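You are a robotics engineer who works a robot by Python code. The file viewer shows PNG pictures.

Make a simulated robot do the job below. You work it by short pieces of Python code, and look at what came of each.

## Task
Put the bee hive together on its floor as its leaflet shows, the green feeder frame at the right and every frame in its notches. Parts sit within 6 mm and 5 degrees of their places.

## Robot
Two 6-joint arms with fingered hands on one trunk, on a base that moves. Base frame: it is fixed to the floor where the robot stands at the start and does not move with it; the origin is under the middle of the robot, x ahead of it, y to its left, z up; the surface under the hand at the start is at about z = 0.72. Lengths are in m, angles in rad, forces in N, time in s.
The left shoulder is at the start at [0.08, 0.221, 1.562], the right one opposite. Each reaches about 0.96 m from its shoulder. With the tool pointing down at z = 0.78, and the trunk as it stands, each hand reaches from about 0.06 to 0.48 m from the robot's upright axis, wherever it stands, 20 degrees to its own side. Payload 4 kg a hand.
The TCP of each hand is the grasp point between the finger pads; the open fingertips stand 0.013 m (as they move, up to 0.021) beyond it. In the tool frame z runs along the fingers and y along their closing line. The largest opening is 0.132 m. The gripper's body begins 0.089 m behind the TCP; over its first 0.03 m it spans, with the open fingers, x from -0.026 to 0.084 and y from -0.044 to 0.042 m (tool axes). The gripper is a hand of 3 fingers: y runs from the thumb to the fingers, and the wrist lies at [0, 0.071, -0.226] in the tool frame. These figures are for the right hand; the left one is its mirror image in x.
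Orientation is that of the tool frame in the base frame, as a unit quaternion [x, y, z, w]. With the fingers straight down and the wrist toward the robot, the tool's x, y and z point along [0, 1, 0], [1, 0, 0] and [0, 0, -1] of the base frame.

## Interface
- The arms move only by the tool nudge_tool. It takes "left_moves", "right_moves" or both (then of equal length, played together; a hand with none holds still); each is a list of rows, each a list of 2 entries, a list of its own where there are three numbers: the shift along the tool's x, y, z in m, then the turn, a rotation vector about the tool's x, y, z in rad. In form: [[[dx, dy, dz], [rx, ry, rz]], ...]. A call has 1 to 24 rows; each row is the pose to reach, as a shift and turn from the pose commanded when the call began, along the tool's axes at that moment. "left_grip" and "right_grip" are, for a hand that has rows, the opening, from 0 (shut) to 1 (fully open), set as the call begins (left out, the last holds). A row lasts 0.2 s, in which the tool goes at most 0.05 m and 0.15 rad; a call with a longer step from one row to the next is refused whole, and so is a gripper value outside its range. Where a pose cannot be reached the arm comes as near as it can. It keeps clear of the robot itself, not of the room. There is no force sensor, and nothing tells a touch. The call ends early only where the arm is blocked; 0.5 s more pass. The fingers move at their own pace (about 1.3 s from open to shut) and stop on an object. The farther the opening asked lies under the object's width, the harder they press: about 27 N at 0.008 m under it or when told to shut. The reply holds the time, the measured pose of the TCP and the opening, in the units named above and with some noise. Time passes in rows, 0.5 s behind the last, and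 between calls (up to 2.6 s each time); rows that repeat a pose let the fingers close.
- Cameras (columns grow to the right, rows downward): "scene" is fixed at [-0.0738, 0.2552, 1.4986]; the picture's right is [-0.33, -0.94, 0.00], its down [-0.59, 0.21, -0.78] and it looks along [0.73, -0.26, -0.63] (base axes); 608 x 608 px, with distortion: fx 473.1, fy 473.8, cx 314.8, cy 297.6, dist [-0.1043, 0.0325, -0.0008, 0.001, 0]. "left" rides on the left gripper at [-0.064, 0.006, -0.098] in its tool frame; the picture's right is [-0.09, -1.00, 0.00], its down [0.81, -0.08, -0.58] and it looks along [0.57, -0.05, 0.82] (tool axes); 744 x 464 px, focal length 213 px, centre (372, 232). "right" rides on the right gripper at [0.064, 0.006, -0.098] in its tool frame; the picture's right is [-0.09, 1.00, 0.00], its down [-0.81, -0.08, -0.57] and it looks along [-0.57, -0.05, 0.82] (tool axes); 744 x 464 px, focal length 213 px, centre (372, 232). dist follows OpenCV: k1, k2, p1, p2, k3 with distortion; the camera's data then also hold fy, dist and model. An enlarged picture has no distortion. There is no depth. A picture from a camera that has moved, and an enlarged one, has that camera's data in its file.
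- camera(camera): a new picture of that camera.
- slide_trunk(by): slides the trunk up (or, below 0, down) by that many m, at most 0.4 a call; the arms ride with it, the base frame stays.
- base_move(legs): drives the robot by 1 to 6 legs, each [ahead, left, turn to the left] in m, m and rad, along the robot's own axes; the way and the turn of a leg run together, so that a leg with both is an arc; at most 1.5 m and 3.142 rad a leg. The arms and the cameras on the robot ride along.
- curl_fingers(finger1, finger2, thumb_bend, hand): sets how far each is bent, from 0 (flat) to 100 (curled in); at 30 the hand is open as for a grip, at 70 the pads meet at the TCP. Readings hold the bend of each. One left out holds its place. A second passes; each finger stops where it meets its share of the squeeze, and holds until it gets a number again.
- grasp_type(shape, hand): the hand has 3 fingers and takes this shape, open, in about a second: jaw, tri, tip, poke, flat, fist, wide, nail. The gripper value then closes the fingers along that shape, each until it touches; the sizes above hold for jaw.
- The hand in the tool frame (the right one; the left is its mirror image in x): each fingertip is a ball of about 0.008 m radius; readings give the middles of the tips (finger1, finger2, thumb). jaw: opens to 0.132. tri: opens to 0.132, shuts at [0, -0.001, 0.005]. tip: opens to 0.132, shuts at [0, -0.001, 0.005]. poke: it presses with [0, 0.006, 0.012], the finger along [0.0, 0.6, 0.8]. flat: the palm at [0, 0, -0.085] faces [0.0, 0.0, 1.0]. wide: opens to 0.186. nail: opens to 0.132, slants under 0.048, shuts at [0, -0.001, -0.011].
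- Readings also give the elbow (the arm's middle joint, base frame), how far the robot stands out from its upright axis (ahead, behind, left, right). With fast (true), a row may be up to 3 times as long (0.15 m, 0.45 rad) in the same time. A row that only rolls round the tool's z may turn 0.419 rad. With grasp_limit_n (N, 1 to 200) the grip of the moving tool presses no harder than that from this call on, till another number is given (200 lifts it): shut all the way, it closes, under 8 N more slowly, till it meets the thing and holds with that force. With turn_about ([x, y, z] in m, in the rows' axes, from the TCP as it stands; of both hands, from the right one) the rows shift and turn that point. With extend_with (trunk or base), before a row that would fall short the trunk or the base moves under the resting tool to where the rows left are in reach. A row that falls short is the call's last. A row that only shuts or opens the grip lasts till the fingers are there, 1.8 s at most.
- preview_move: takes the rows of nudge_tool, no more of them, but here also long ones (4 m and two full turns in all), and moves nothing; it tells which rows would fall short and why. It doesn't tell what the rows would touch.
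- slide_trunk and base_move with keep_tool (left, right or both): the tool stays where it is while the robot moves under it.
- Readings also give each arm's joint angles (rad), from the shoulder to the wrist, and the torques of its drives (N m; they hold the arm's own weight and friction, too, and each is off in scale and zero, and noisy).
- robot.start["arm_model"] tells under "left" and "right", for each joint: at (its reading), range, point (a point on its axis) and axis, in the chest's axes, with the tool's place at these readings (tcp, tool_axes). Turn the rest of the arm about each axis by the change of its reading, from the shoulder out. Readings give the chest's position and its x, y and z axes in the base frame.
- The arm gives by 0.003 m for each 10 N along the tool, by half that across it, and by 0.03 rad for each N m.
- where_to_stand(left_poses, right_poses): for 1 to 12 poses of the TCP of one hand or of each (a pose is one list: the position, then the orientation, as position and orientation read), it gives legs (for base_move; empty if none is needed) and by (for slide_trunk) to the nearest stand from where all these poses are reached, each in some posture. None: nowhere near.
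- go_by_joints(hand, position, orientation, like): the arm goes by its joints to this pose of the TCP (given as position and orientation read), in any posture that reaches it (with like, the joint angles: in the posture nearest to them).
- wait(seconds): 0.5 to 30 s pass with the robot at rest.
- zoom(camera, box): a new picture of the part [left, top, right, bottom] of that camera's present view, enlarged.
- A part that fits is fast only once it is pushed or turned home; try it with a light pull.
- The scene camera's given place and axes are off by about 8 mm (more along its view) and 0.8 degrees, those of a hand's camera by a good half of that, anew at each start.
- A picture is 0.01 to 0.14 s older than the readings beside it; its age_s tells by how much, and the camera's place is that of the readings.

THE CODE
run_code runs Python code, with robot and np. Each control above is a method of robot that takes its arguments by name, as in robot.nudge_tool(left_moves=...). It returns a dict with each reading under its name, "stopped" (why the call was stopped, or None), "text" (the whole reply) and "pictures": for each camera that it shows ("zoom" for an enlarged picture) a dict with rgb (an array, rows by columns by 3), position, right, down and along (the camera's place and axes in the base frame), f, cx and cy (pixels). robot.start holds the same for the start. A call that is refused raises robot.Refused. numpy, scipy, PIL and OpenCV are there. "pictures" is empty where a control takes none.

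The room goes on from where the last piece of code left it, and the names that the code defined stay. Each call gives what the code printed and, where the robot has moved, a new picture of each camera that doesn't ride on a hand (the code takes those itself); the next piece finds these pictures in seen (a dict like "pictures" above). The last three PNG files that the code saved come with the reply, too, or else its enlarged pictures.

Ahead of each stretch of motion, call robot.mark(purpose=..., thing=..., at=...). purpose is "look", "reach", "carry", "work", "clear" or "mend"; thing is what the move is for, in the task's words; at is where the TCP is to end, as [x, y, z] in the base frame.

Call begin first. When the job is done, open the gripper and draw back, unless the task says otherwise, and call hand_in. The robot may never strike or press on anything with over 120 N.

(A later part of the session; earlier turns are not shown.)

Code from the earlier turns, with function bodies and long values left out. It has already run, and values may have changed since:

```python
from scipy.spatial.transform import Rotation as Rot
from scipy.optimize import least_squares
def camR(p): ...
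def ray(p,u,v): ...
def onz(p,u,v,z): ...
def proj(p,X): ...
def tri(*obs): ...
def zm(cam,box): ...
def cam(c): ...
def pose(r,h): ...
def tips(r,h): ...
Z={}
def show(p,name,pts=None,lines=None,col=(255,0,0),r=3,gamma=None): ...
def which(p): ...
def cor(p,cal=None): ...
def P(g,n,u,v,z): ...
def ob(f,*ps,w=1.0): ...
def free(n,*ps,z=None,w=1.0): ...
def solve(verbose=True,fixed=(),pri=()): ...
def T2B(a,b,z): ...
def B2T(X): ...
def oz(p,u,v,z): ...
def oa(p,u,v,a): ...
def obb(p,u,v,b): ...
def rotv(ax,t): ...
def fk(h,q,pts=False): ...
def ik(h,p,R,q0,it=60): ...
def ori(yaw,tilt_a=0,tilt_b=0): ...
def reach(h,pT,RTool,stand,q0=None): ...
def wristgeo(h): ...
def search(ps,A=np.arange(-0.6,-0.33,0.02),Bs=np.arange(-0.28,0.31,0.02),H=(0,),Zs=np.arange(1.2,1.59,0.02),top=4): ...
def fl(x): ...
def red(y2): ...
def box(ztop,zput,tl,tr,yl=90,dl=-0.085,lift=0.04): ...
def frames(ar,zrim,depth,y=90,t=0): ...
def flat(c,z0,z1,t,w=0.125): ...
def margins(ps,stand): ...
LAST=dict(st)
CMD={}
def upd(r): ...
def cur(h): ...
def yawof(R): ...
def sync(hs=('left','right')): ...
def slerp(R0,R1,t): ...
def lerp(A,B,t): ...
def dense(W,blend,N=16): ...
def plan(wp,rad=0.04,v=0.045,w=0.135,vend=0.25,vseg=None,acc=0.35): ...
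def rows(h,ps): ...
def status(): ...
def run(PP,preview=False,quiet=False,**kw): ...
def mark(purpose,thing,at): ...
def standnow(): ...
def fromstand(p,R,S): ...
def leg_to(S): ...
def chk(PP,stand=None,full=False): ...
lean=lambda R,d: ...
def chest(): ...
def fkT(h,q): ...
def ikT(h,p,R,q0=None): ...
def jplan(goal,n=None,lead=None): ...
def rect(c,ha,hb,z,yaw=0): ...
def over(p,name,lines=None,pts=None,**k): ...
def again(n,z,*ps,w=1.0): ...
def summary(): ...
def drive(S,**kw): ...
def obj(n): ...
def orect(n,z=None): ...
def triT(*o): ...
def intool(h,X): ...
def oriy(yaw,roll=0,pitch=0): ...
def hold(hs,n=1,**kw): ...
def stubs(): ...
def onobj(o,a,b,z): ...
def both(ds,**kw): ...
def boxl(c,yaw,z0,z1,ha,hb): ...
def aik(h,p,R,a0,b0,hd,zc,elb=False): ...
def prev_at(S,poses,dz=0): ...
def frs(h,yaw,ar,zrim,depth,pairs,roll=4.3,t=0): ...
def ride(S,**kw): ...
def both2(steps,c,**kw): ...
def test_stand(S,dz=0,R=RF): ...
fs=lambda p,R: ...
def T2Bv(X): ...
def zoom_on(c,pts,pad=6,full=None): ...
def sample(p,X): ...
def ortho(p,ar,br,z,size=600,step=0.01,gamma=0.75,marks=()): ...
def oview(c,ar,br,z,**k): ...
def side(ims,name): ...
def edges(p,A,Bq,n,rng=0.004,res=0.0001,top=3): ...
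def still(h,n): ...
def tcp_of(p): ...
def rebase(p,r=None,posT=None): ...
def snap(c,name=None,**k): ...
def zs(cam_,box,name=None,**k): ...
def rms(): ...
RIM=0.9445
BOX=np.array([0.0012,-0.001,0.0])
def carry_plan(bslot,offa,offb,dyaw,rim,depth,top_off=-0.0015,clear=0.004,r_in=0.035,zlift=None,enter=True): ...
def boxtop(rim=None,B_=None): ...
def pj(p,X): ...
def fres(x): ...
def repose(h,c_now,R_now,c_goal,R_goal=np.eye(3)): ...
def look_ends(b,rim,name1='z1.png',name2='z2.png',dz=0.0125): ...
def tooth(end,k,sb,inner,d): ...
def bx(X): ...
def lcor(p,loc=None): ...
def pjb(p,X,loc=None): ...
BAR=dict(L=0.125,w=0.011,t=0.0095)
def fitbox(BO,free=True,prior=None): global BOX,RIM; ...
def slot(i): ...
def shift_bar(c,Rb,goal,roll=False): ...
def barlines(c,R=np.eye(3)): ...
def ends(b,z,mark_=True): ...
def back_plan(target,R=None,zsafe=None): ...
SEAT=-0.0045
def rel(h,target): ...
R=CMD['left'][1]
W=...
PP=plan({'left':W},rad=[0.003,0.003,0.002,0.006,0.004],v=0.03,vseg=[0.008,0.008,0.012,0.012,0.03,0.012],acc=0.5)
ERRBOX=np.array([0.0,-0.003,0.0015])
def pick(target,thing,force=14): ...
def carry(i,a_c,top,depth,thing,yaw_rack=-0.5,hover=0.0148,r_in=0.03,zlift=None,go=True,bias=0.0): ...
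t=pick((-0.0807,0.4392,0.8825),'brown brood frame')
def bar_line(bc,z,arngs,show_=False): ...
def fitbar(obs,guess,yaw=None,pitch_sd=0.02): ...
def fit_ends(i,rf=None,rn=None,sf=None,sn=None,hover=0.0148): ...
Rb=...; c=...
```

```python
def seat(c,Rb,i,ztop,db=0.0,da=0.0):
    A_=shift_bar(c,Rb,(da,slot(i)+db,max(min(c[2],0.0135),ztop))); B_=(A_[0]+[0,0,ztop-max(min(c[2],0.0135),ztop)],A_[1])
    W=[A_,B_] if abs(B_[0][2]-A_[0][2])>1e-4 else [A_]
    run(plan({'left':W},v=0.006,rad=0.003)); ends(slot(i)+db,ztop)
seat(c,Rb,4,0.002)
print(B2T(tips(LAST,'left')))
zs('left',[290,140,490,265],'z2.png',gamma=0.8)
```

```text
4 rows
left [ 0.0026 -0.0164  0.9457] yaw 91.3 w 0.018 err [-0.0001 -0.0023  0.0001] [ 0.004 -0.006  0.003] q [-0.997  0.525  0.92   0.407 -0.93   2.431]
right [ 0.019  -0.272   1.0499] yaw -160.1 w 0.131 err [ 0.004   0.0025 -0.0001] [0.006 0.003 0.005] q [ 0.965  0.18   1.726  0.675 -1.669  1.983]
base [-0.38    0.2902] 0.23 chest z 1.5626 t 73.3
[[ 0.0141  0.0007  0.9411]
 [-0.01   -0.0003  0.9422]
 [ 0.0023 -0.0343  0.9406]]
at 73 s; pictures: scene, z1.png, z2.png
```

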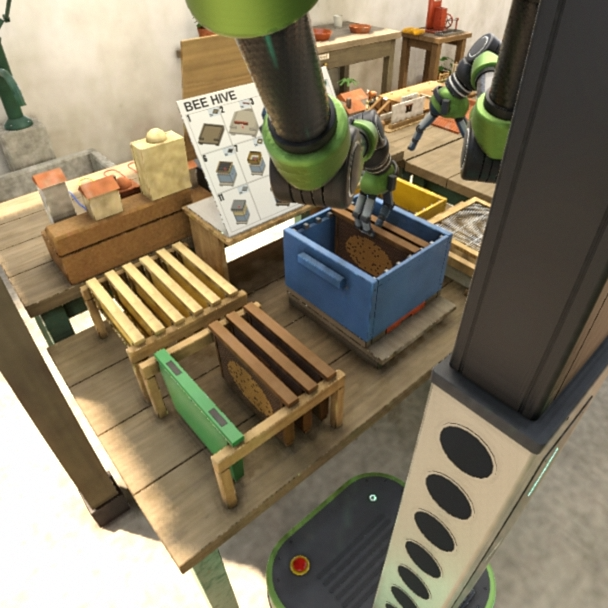

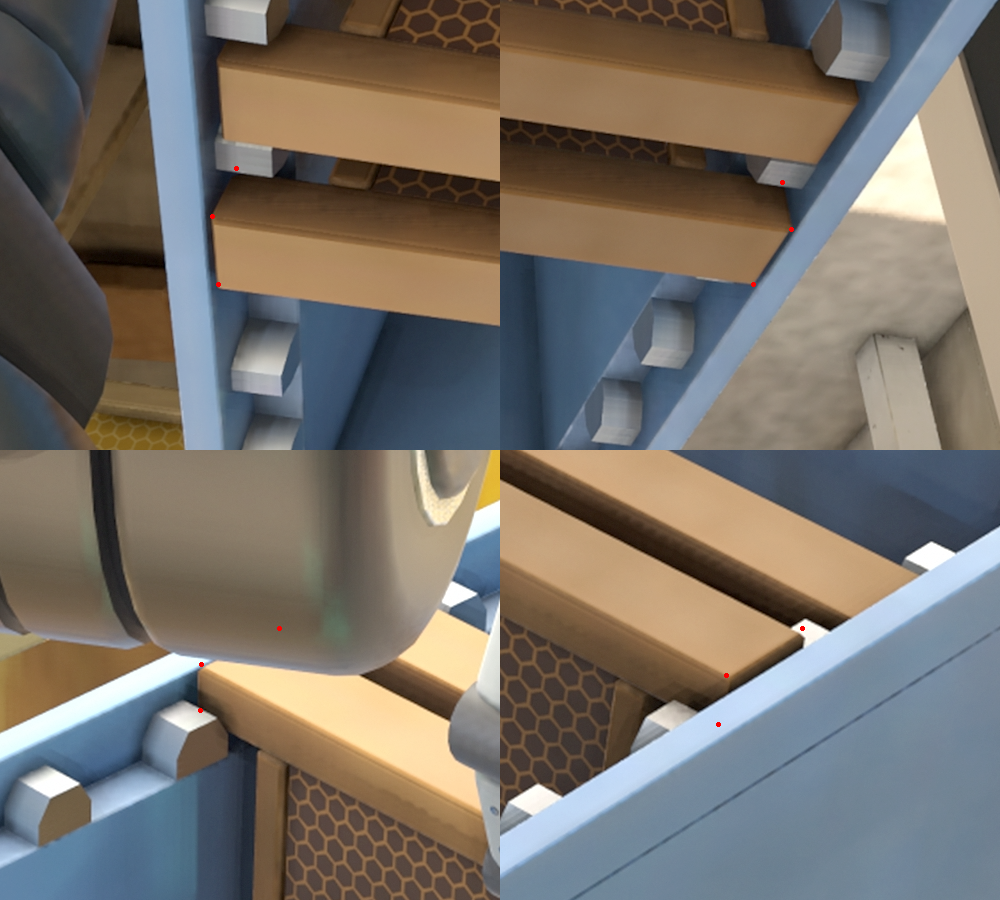

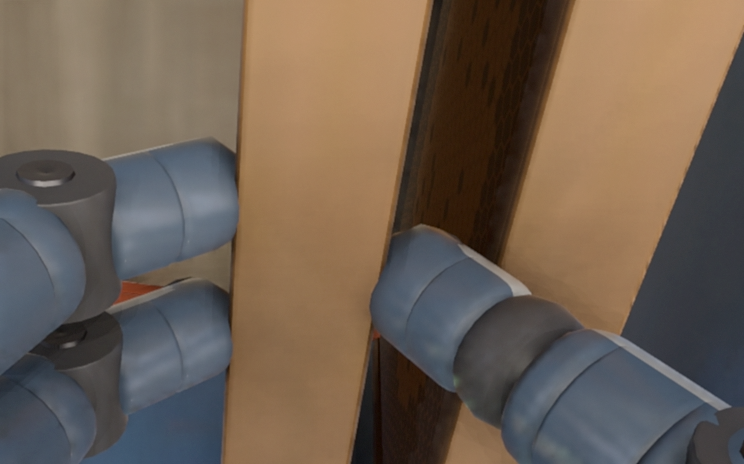

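```python
def carry(i,a_c,top,depth,thing,hover=0.0148,r_in=0.03,zlift=None,bias=0.0,hyaw=90.6):
    t=B2T(tips(LAST,'left')); pm,Rm=cur('left'); p,R=CMD['left']
    off=np.array([a_c-pm[0],((t[0,1]+t[1,1])/2+t[2,1])/2-pm[1]-0.0015,top-pm[2]])
    dy=BOX[2]+np.radians(hyaw-yawof(Rm)); Rn=rotv([0,0,1],dy)@R
    hov=bx((0,slot(i)+bias,hover))-off-ERRBOX; zh=RIM+depth+0.018-off[2]
    zl=zlift or p[2]+depth+0.022
    W=[(np.array([p[0],p[1],zl]),R),(np.array([hov[0]+(0.002 if p[0]>0 else -0.002),max(0.22,hov[1]+0.1),max(zh,zl)]),Rn),(np.array([hov[0],hov[1],zh+r_in*0.3]),Rn),(hov,Rn)]
    PP=plan({'left':W},rad=[0.022,0.06,r_in],v=0.046,vseg=[0.036,0.046,0.046,0.036],acc=0.3)
    txt=robot.preview_move(left_moves=rows('left',PP['left'][:24]))['text']
    if 'every row' not in txt: print(txt); return PP
    mark('carry',thing,bx((0,slot(i),SEAT))); run(PP)
    ends(slot(i)+bias,hover)
    return PP
ERRBOX=np.array([0.0003,-0.002,0.0007])
def release_and_go(i,nxt,thing,nthing,grip=0.197,z=0.8812):
    PP=back_plan((nxt[0],nxt[1]+0.001,z+0.017))
    mark('clear',thing,CMD['left'][0]+[0,0,0.04])
    hold(['left'],left_grip=grip,quiet=True)
    print('released',cur('left')[0],LAST['left_width'])
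    mark('reach',nthing,(nxt[0],nxt[1],z+0.001))
    run(PP)
    ends(slot(i),SEAT)
    o,yaw=bar_line(nxt[1],z,[(nxt[0]-0.12,nxt[0]-0.08),(nxt[0]+0.03,nxt[0]+0.065)])
    b=o[0][1]+(nxt[0]-o[0][0])*np.tan(yaw)-0.0015
    side([oview('left',(nxt[0]+0.01,nxt[0]+0.08),(nxt[1]-0.05,nxt[1]+0.04),z,size=450),oview('left',(nxt[0]-0.15,nxt[0]-0.08),(nxt[1]-0.05,nxt[1]+0.04),z,size=450)],'z2.png')
    print('bar b (tip frame)',round(b,4),'tips',B2T(tips(LAST,'left')).round(4).tolist()); return b
bb=release_and_go(4,(-0.081,0.396),'brown brood frame','brown brood frame')
```

```text
released [ 0.0035 -0.0165  0.9469] 0.0249
13 rows
left [-0.0811  0.3945  0.8993] yaw 89.8 w 0.0259 err [-0.0001 -0.0025  0.0011] [ 0.003 -0.004  0.002] q [-0.255 -0.401  1.868  0.632 -1.337  1.705]
right [ 0.0193 -0.272   1.0499] yaw -160.1 w 0.131 err [ 0.0043  0.0026 -0.0001] [0.006 0.003 0.005] q [ 0.965  0.183  1.717  0.675 -1.667  1.981]
base [-0.38    0.2902] 0.23 chest z 1.5624 t 77.6
bar line [[-0.181, 0.3967, 0.022, 0.1664], [-0.0335, 0.3944, 0.0217, 0.6051]] yaw -0.91
bar b (tip frame) 0.3936 tips [[-0.0694, 0.4158, 0.8943], [-0.0928, 0.4159, 0.8943], [-0.0818, 0.3729, 0.8943]]
at 78 s; pictures: scene, z1.png, z2.png
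```

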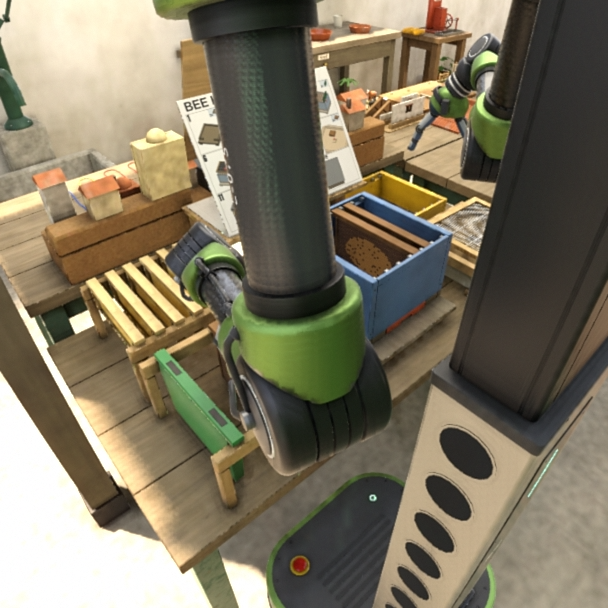

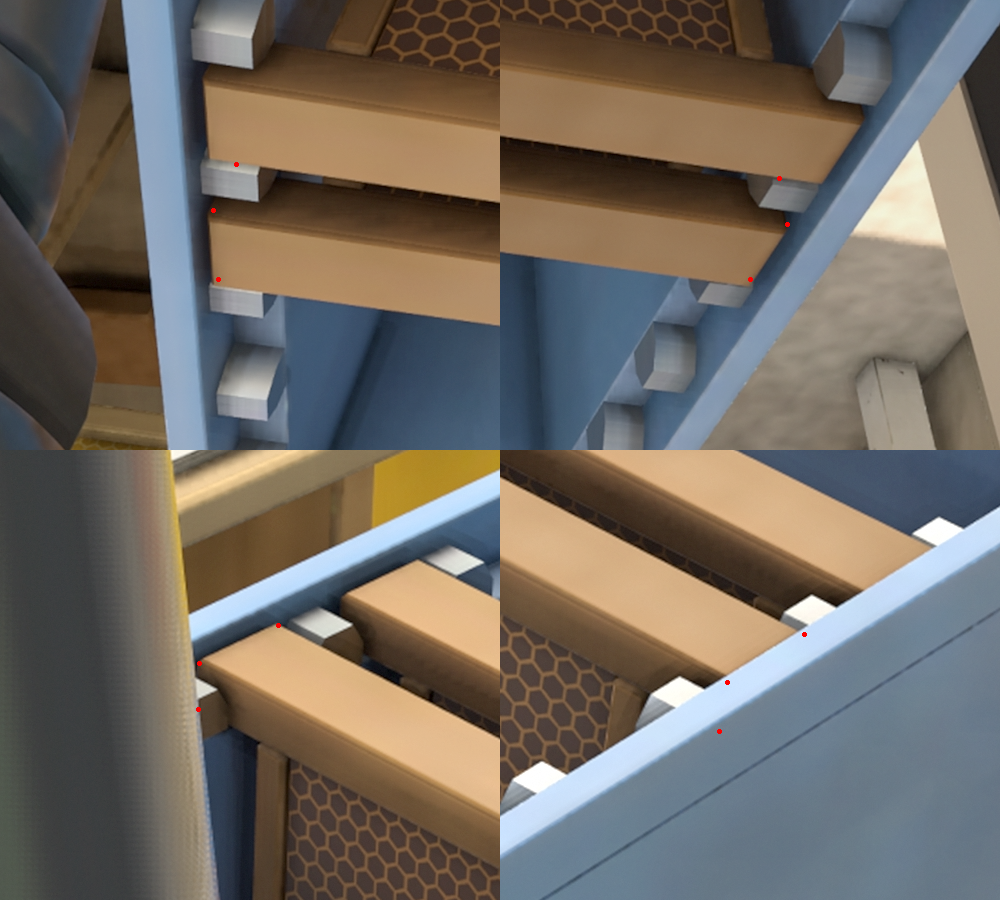

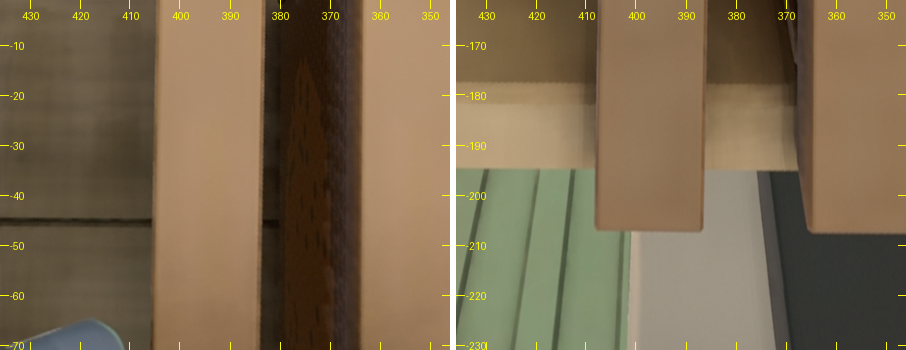

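```python
def take(i,a_c,b,thing,top=0.8812,depth=0.143,dz=0.0013,**k):
    t=pick((a_c,b,top+dz),thing)
    zs('left',[290,140,490,265],'z2.png',gamma=0.8)
    if 0.0165<LAST['left_width']<0.023 and t[:,2].max()<top-0.0005:
        return carry(i,a_c,top,depth,thing,**k)
    print('grip doubtful')
take(3,-0.0812,bb,'brown brood frame');
```

```text
before [-0.0806  0.3958  0.8845] [[-0.0689, 0.4171, 0.8794], [-0.0923, 0.4172, 0.8794], [-0.081, 0.3764, 0.8801]]
after [-0.0813  0.3947  0.8827] [[-0.0692, 0.4107, 0.8793], [-0.0933, 0.4096, 0.8786], [-0.0809, 0.3759, 0.8785]] 0.0198
19 rows
left [-0.0008  0.0213  0.9622] yaw 91.4 w 0.0197 err [-0.0012 -0.0031  0.0014] [-0.001 -0.004  0.003] q [-0.967  0.393  1.175  0.386 -1.044  2.452]
right [ 0.0189 -0.2717  1.0499] yaw -160.1 w 0.131 err [ 0.0039  0.0029 -0.0001] [0.006 0.003 0.005] q [ 0.965  0.18   1.726  0.675 -1.669  1.981]
base [-0.3798  0.287 ] 0.06 chest z 1.5628 t 84.4
at 84 s; pictures: scene, z2.png, z1.png
```

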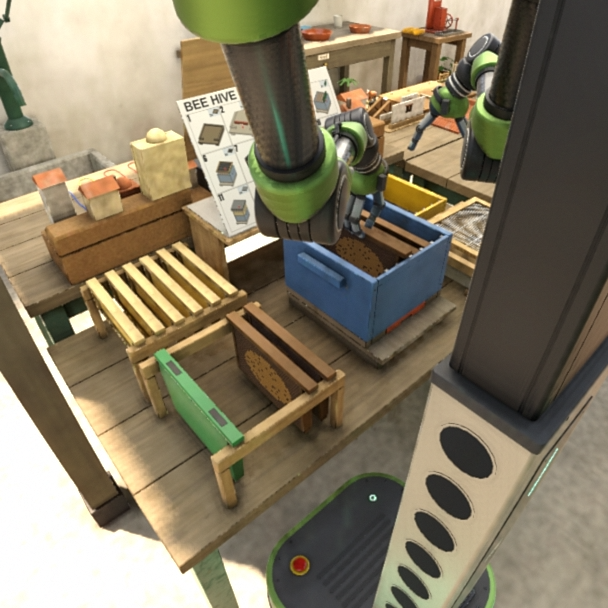

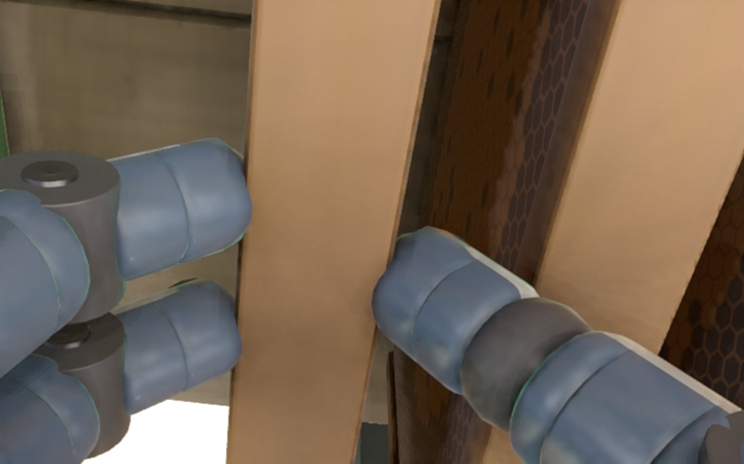

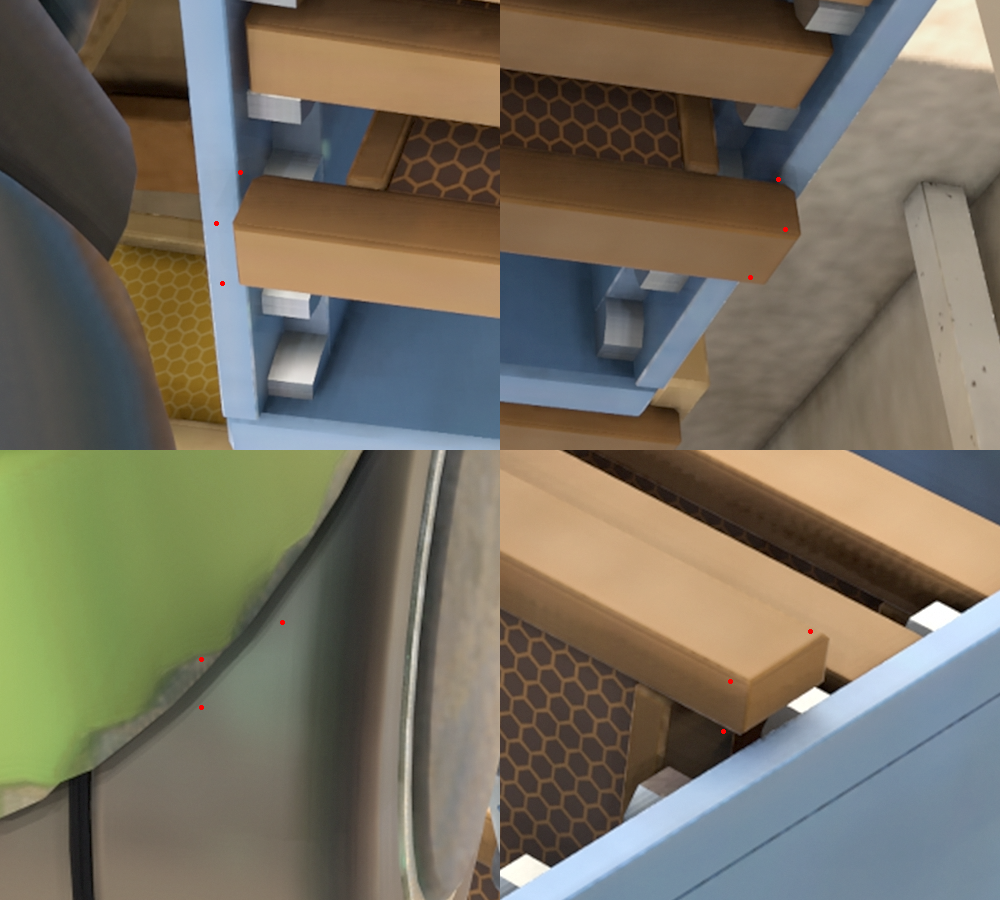

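```python
FREEZE={'right':{k:Z['pa'][k] for k in('position','right','down','along')}}
_rebase0=rebase
def rebase(p,r=None,posT=None):
    _rebase0(p,r,posT)
    if p['cam'] in FREEZE: p.update(FREEZE[p['cam']])
    return p
for k in('rf','rn'): Z[k].update(FREEZE['right'])
c,Rb=fit_ends(3,rf=[(255,175),(235,222),(240,284)],rn=[(793,187),(800,236),(764,285)],sn=[(743,735),(747,682),(828,635)])
if abs(c[1]-slot(3))<0.008 and abs(c[0])<0.006:
    seat(c,Rb,3,0.001)
    print(B2T(tips(LAST,'left')))
```

```text
bar line [[-0.09, 0.0199, 0.0221, 0.3785], [0.0475, 0.022, 0.0211, 0.4274]] yaw 0.87
bar centre (mm) [-2.9 18.6 14.9] rpy deg [-0.07  0.35  0.2 ] rms px 1.5
 far end [122.4  19.1  14.1]  near end [-128.2   18.2   15.7]
5 rows
left [0.0032 0.0228 0.9484] yaw 90.8 w 0.0197 err [-0.0001 -0.0018  0.0016] [ 0.006 -0.003 -0.004] q [-0.963  0.405  1.119  0.393 -1.011  2.421]
right [ 0.0192 -0.2721  1.0497] yaw -160.1 w 0.131 err [ 0.0042  0.0025 -0.0003] [0.006 0.003 0.005] q [ 0.965  0.18   1.724  0.675 -1.669  1.981]
base [-0.3798  0.287 ] 0.06 chest z 1.5628 t 85.9
[[ 0.0149  0.039   0.9451]
 [-0.0092  0.0375  0.9443]
 [ 0.004   0.004   0.9441]]
at 86 s; pictures: scene, z3.png, z1.png
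```

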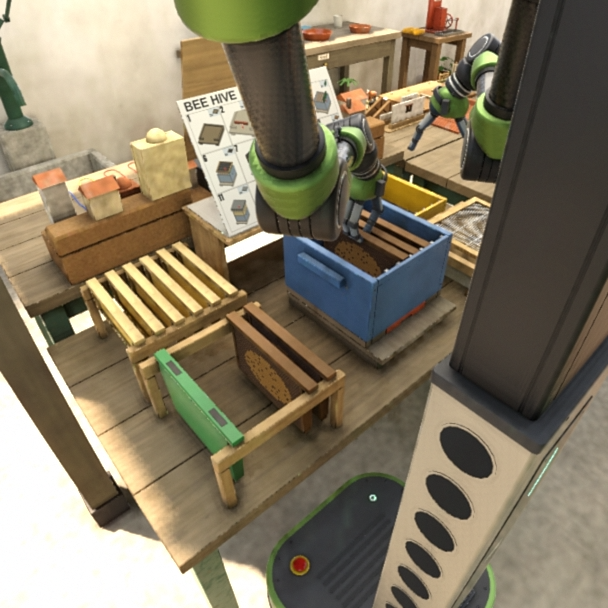

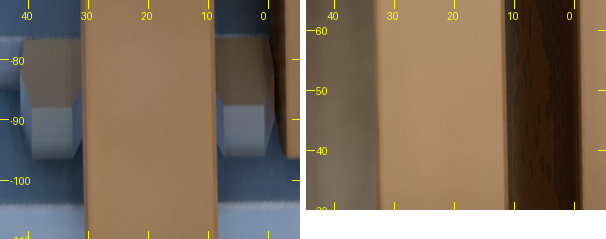

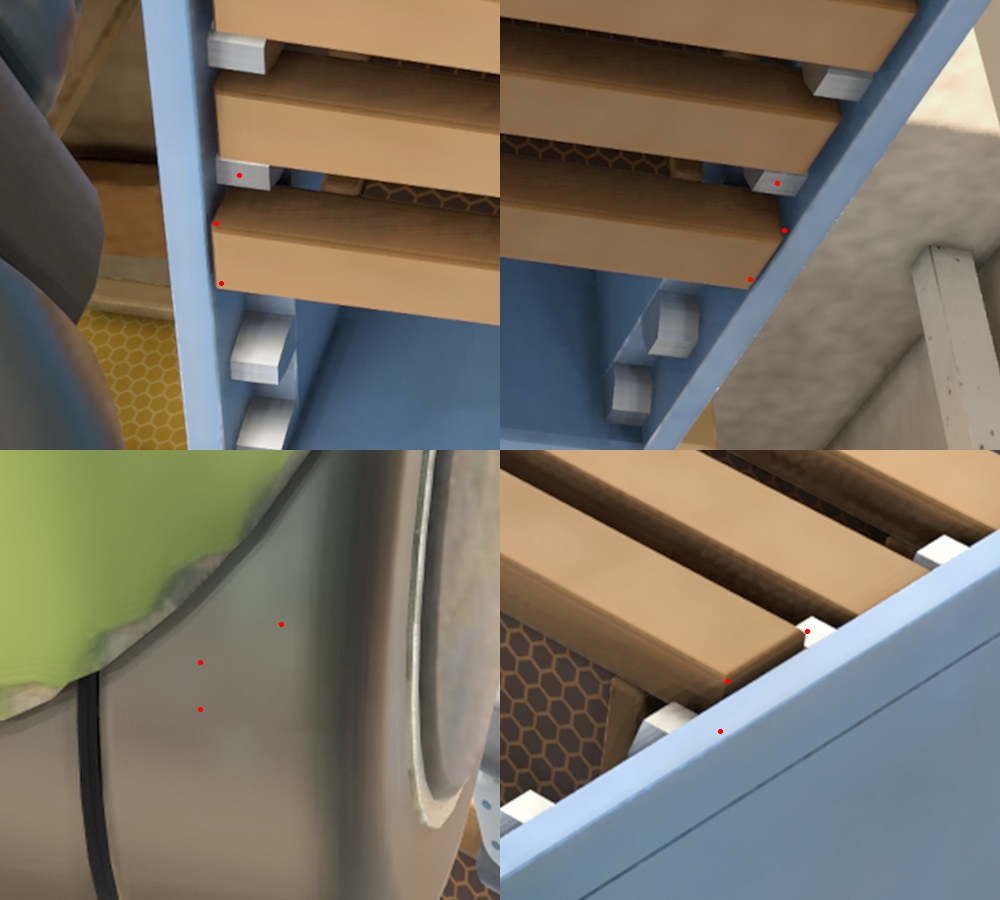

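```python
bb=release_and_go(3,(-0.081,0.3525),'brown brood frame','brown brood frame')
```

```text
released [0.0028 0.023  0.9488] 0.0239
11 rows
left [-0.0817  0.352   0.8993] yaw 89.6 w 0.0259 err [-0.0007 -0.0015  0.0011] [-0.002 -0.001  0.001] q [-0.428 -0.361  1.84   0.613 -1.248  1.855]
right [ 0.0195 -0.272   1.0498] yaw -160.1 w 0.131 err [ 0.0045  0.0025 -0.0002] [0.006 0.003 0.005] q [ 0.965  0.183  1.717  0.675 -1.667  1.981]
base [-0.3798  0.287 ] 0.06 chest z 1.5625 t 89.5
bar line [[-0.181, 0.3551, 0.0213, 0.1955], [-0.0335, 0.3541, 0.0212, 0.5189]] yaw -0.41
bar b (tip frame) 0.3529 tips [[-0.0694, 0.3727, 0.8966], [-0.0943, 0.3734, 0.8943], [-0.0812, 0.33, 0.8941]]
at 89 s; pictures: scene, z1.png, z2.png
```

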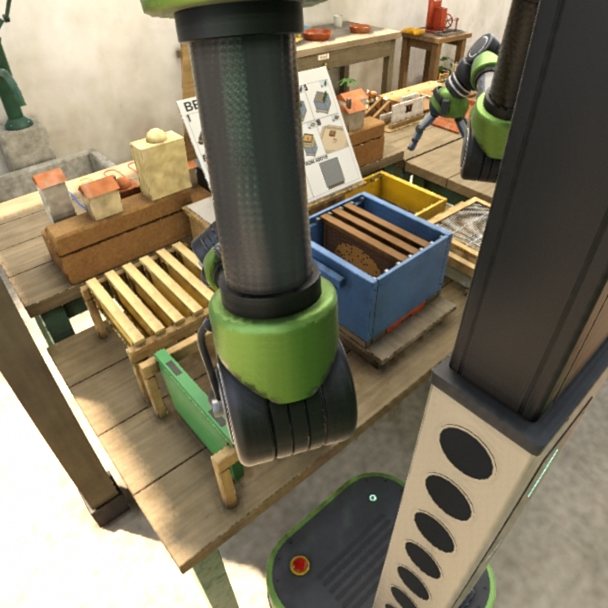

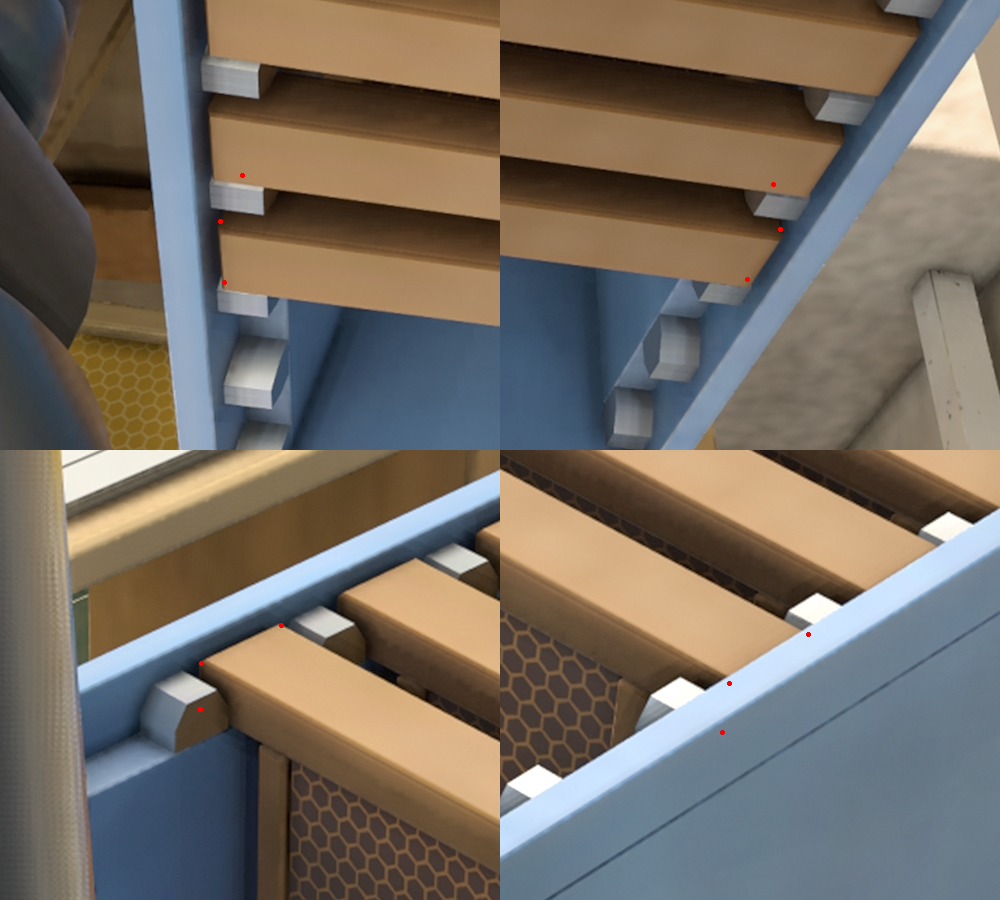

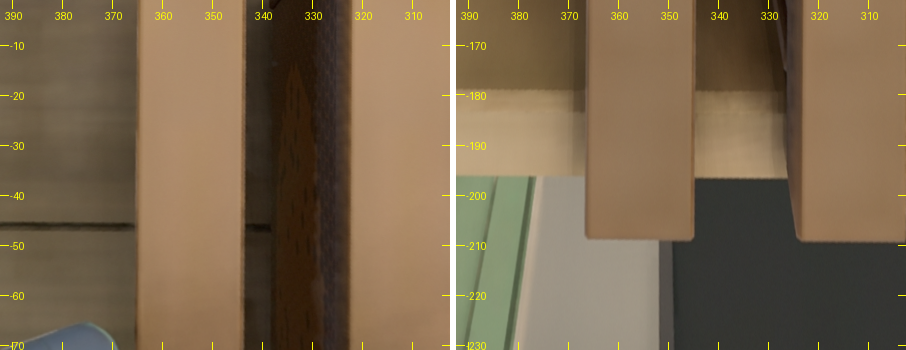

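```python
take(2,-0.0822,bb-0.0008,'brown brood frame',dz=0.0005);
```

```text
before [-0.0816  0.3511  0.8821] [[-0.0693, 0.3718, 0.8794], [-0.0943, 0.3724, 0.877], [-0.0817, 0.3301, 0.8774]]
after [-0.0808  0.3523  0.8803] [[-0.0688, 0.3698, 0.8765], [-0.0933, 0.3691, 0.8762], [-0.0811, 0.335, 0.8763]] 0.0194
18 rows
left [0.0035 0.0594 0.9598] yaw 91.0 w 0.0193 err [ 0.002  -0.0011  0.0014] [ 0.005 -0.007 -0.003] q [-0.92   0.307  1.297  0.401 -1.1    2.41 ]
right [ 0.019  -0.272   1.0498] yaw -160.1 w 0.131 err [ 0.004   0.0026 -0.0002] [0.006 0.003 0.005] q [ 0.965  0.18   1.724  0.675 -1.669  1.981]
base [-0.3798  0.287 ] 0.06 chest z 1.5622 t 96.0
at 96 s; pictures: scene, z2.png, z1.png
```

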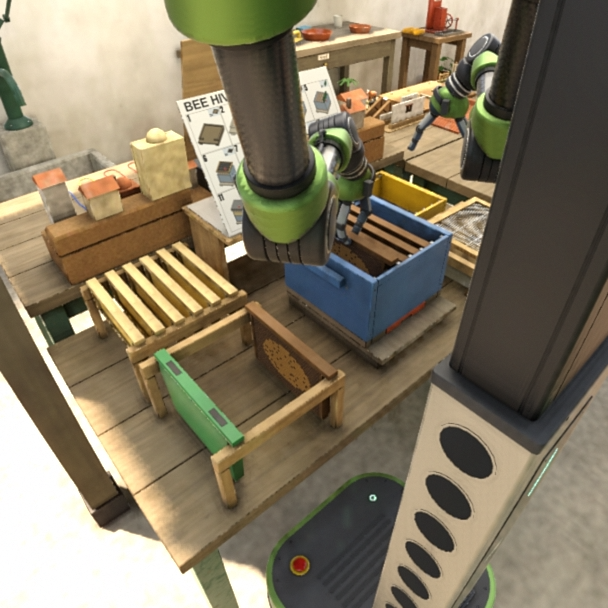

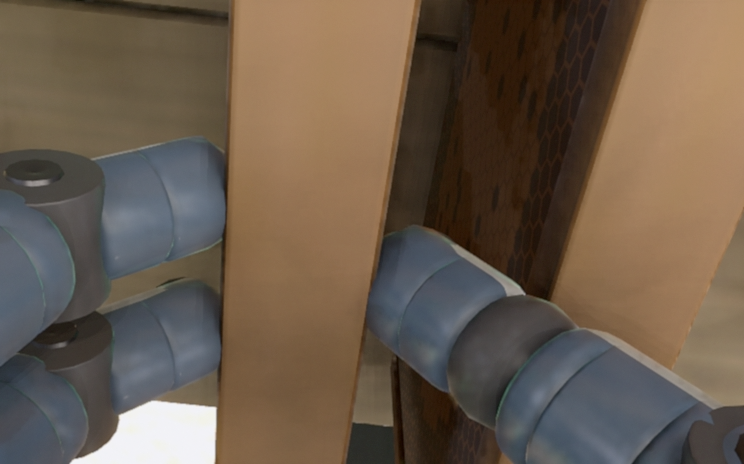

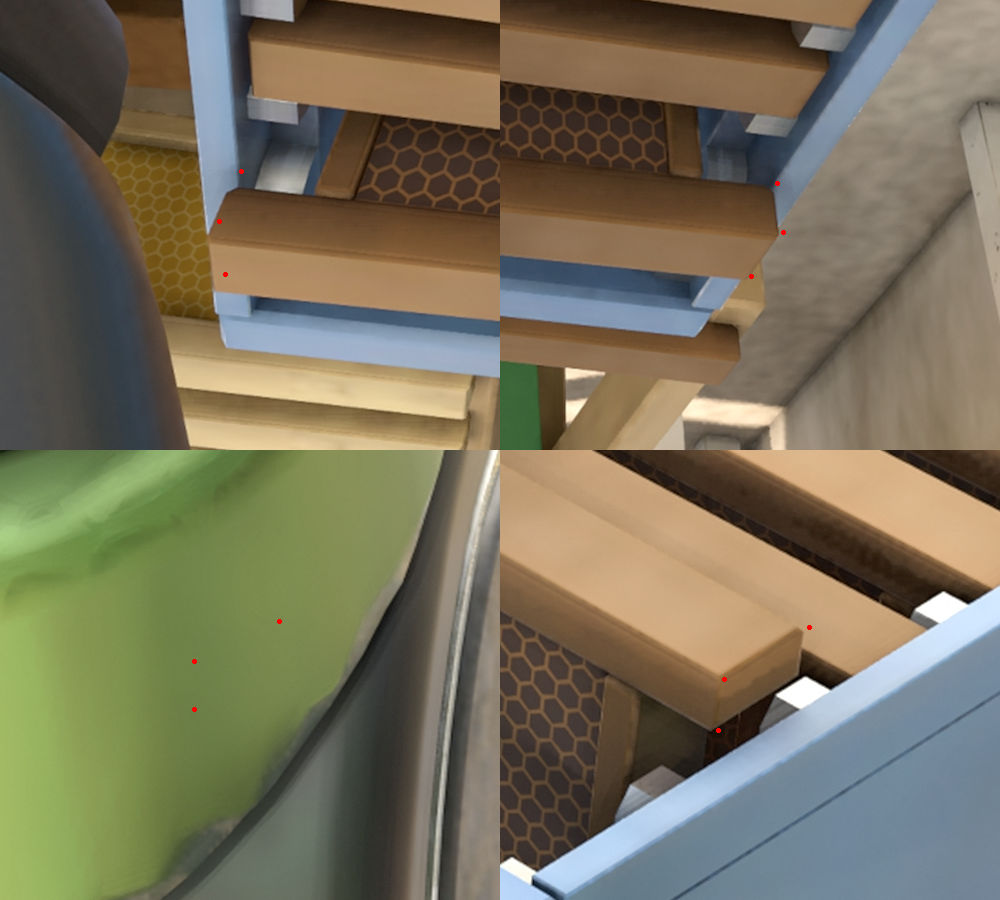

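```python
c,Rb=fit_ends(2,rf=[(230,188),(209,239),(215,291)],rn=[(773,187),(779,233),(745,279)],sn=[(714,730),(719,676),(803,627)])
if abs(c[1]-slot(2))<0.008 and abs(c[0])<0.006:
    seat(c,Rb,2,0.0027)
    print(B2T(tips(LAST,'left')))
```

```text
bar line [[-0.09, 0.0599, 0.0218, 0.366], [0.0475, 0.0623, 0.022, 0.538]] yaw 1.00
bar centre (mm) [ 0.9 57.9 16.2] rpy deg [ 0.07 -0.57  0.34] rms px 1.2
 far end [126.2  58.6  17.5]  near end [-124.4   57.1   15. ]
5 rows
left [0.001  0.0582 0.9466] yaw 90.9 w 0.0195 err [ 0.0004 -0.0011  0.0018] [ 0.002 -0.002  0.001] q [-0.92   0.316  1.246  0.419 -1.068  2.395]
right [ 0.0191 -0.2718  1.0499] yaw -160.1 w 0.131 err [ 0.0041  0.0028 -0.0001] [0.006 0.003 0.005] q [ 0.965  0.18   1.724  0.675 -1.669  1.981]
base [-0.3798  0.287 ] 0.06 chest z 1.5622 t 97.5
[[ 0.0125  0.0759  0.9428]
 [-0.0119  0.0746  0.9426]
 [ 0.001   0.0409  0.9425]]
at 97 s; pictures: scene, z3.png, z1.png
```

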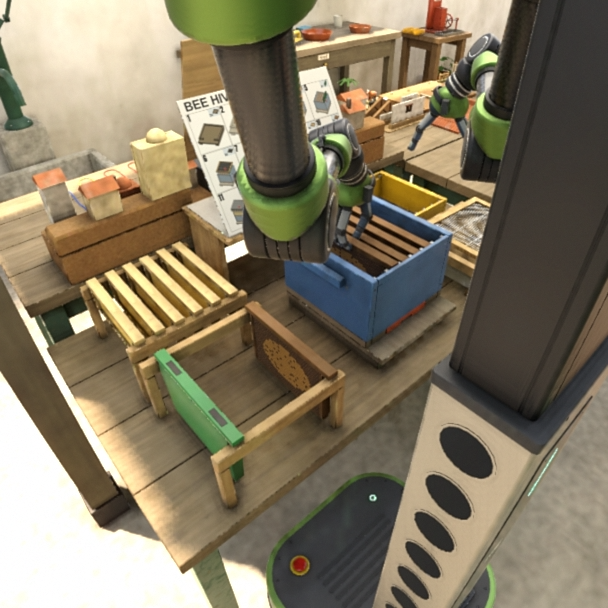

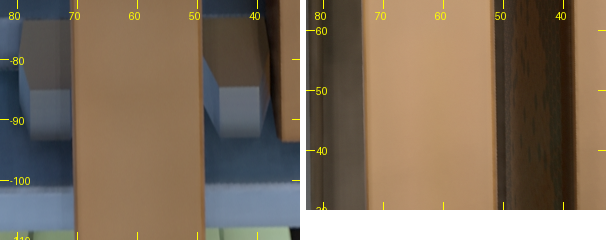

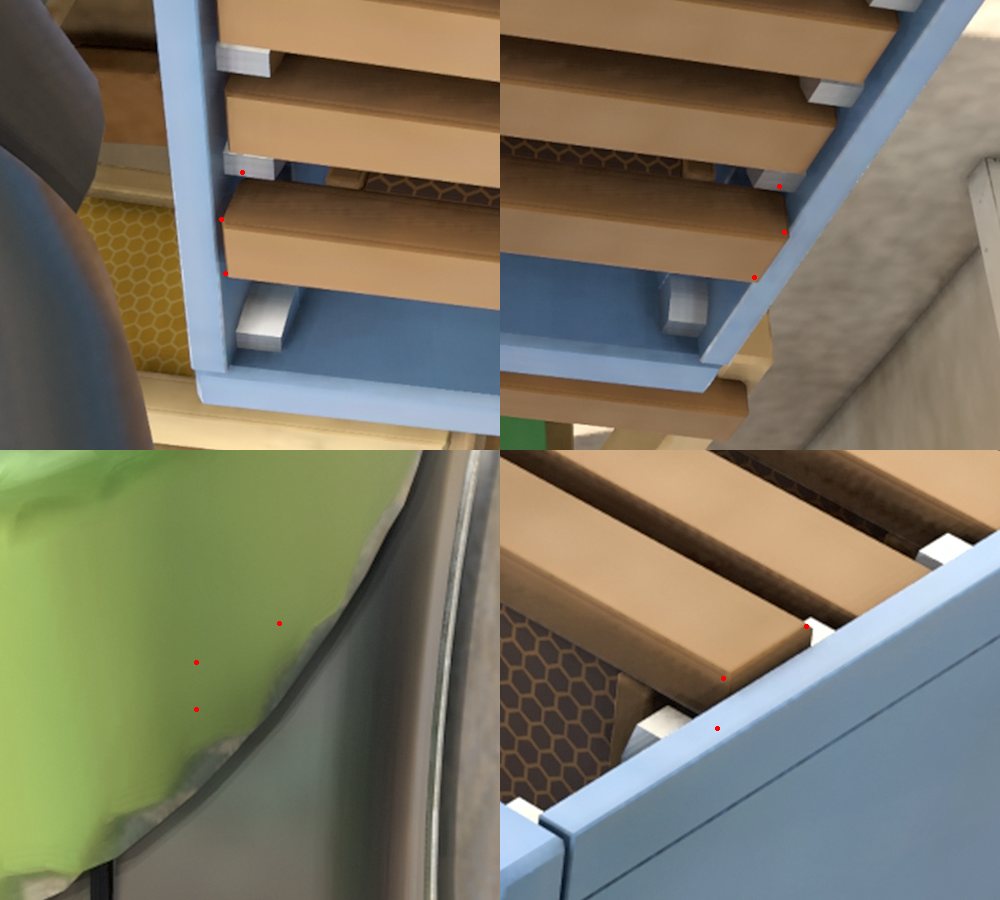

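```python
bb=release_and_go(2,(-0.082,0.3105),'brown brood frame','brown brood frame',grip=0.205)
```

```text
released [0.0015 0.0581 0.9469] 0.025
10 rows
left [-0.0809  0.309   0.8987] yaw 89.9 w 0.0271 err [ 0.0011 -0.0025  0.0005] [-0.002 -0.001  0.004] q [-0.574 -0.309  1.803  0.572 -1.176  2.   ]
right [ 0.0192 -0.272   1.0499] yaw -160.1 w 0.131 err [ 0.0042  0.0025 -0.0001] [0.006 0.003 0.005] q [ 0.965  0.183  1.719  0.675 -1.667  1.981]
base [-0.3798  0.287 ] 0.06 chest z 1.5609 t 101.5
bar line [[-0.182, 0.3084, 0.021, 0.1413], [-0.0345, 0.3064, 0.0205, 0.1849]] yaw -0.76
bar b (tip frame) 0.3056 tips [[-0.0679, 0.3316, 0.8948], [-0.0925, 0.3305, 0.8946], [-0.0809, 0.2868, 0.8932]]
at 102 s; pictures: scene, z1.png, z2.png
```

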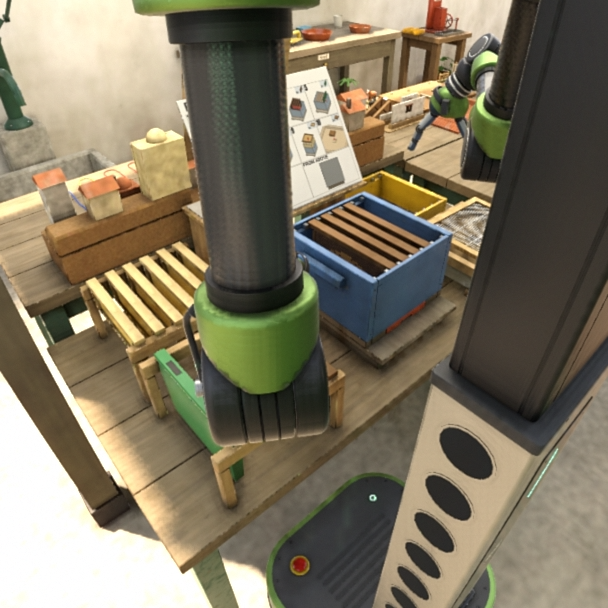

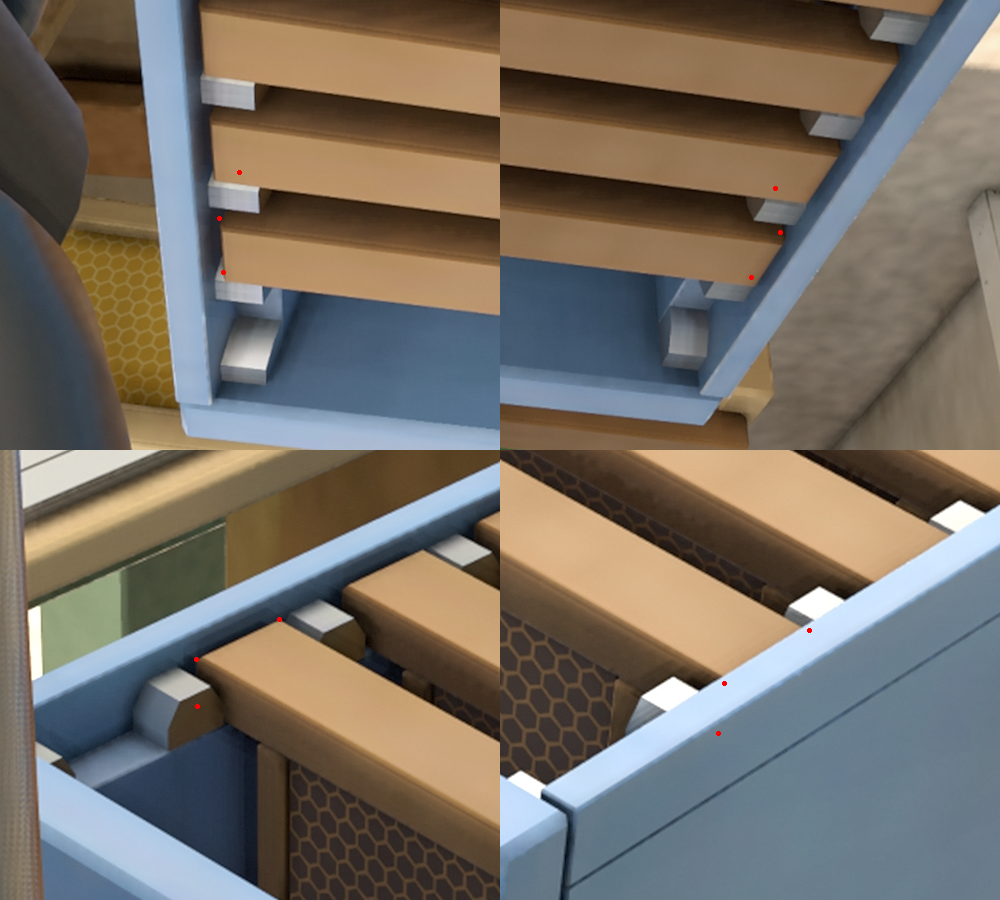

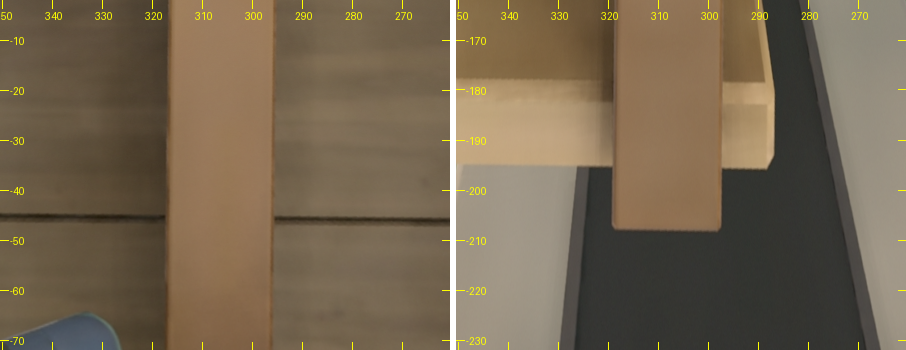

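```python
take(1,-0.0818,bb-0.0003,'brown brood frame',dz=0.0026,hyaw=90.3,bias=-0.001,r_in=0.02);
```

```text
before [-0.0831  0.3079  0.8847] [[-0.07, 0.3303, 0.8809], [-0.0946, 0.3294, 0.8808], [-0.0833, 0.2857, 0.8791]]
after [-0.0828  0.3057  0.8838] [[-0.0706, 0.3219, 0.8801], [-0.095, 0.3228, 0.8793], [-0.0834, 0.2884, 0.88]] 0.0207
16 rows
left [-0.0004  0.0957  0.9618] yaw 90.9 w 0.0047 err [ 0.0009 -0.0019 -0.0001] [ 0.001 -0.005 -0.004] q [-0.876  0.216  1.429  0.419 -1.155  2.384]
right [ 0.019  -0.272   1.0498] yaw -160.1 w 0.131 err [ 0.004   0.0026 -0.0002] [0.006 0.003 0.005] q [ 0.965  0.182  1.723  0.675 -1.669  1.981]
base [-0.3798  0.287 ] 0.06 chest z 1.5609 t 107.6
at 108 s; pictures: scene, z2.png, z1.png
```

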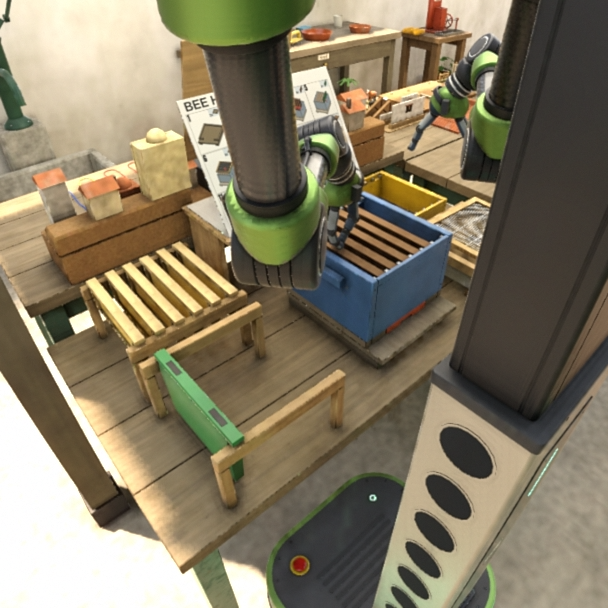

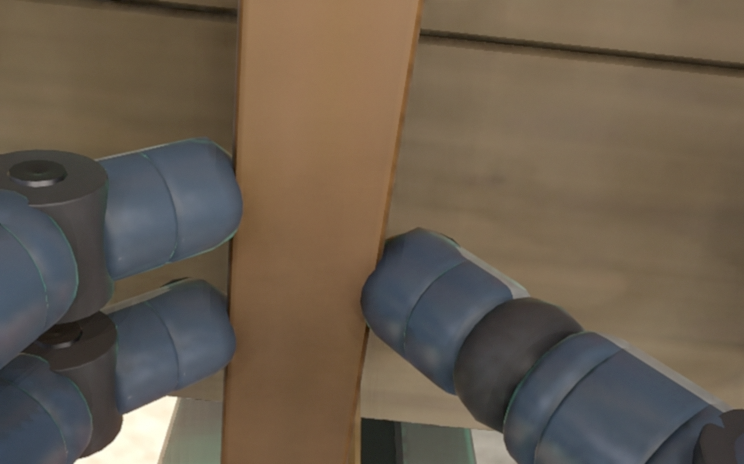

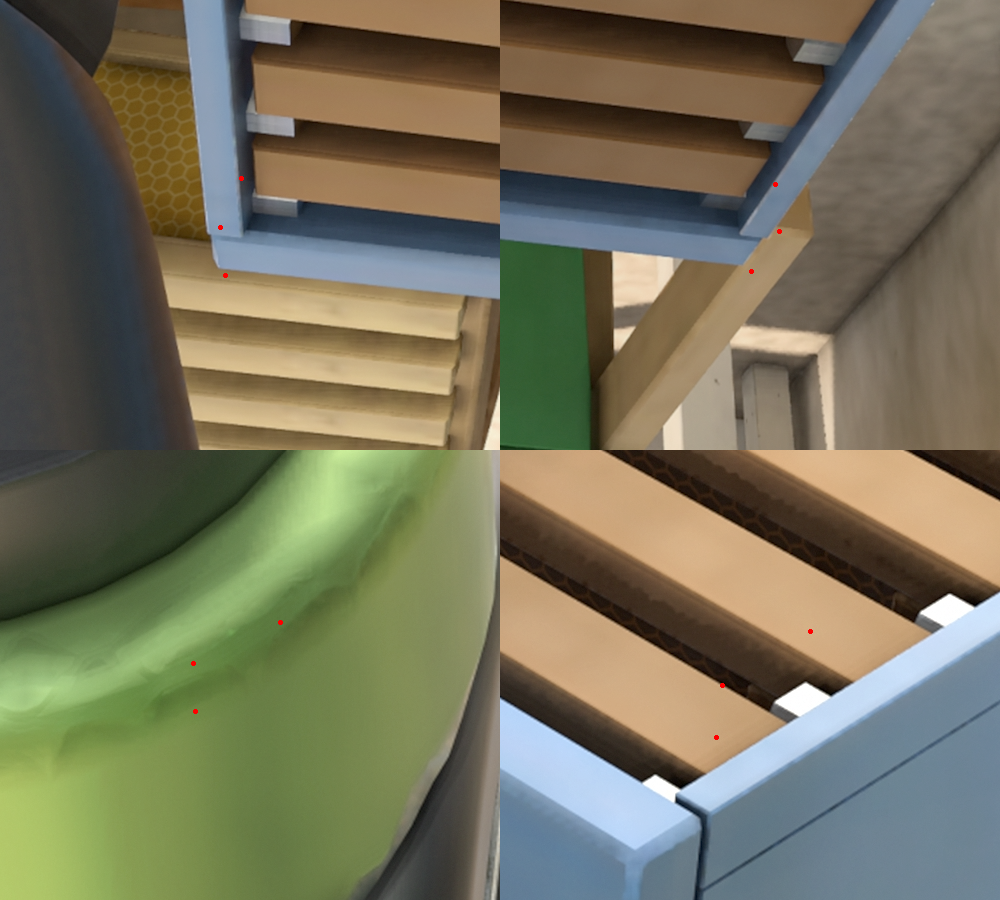

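```python
ends(slot(1),SEAT)
snap('left','z2.png')
side([oview('left',(-0.145,-0.095),(0.03,0.14),RIM+SEAT,size=560),oview('left',(0.03,0.075),(0.03,0.14),RIM+SEAT,size=560)],'z3.png')
```

```text
at 108 s; pictures: z1.png, z2.png, z3.png
```

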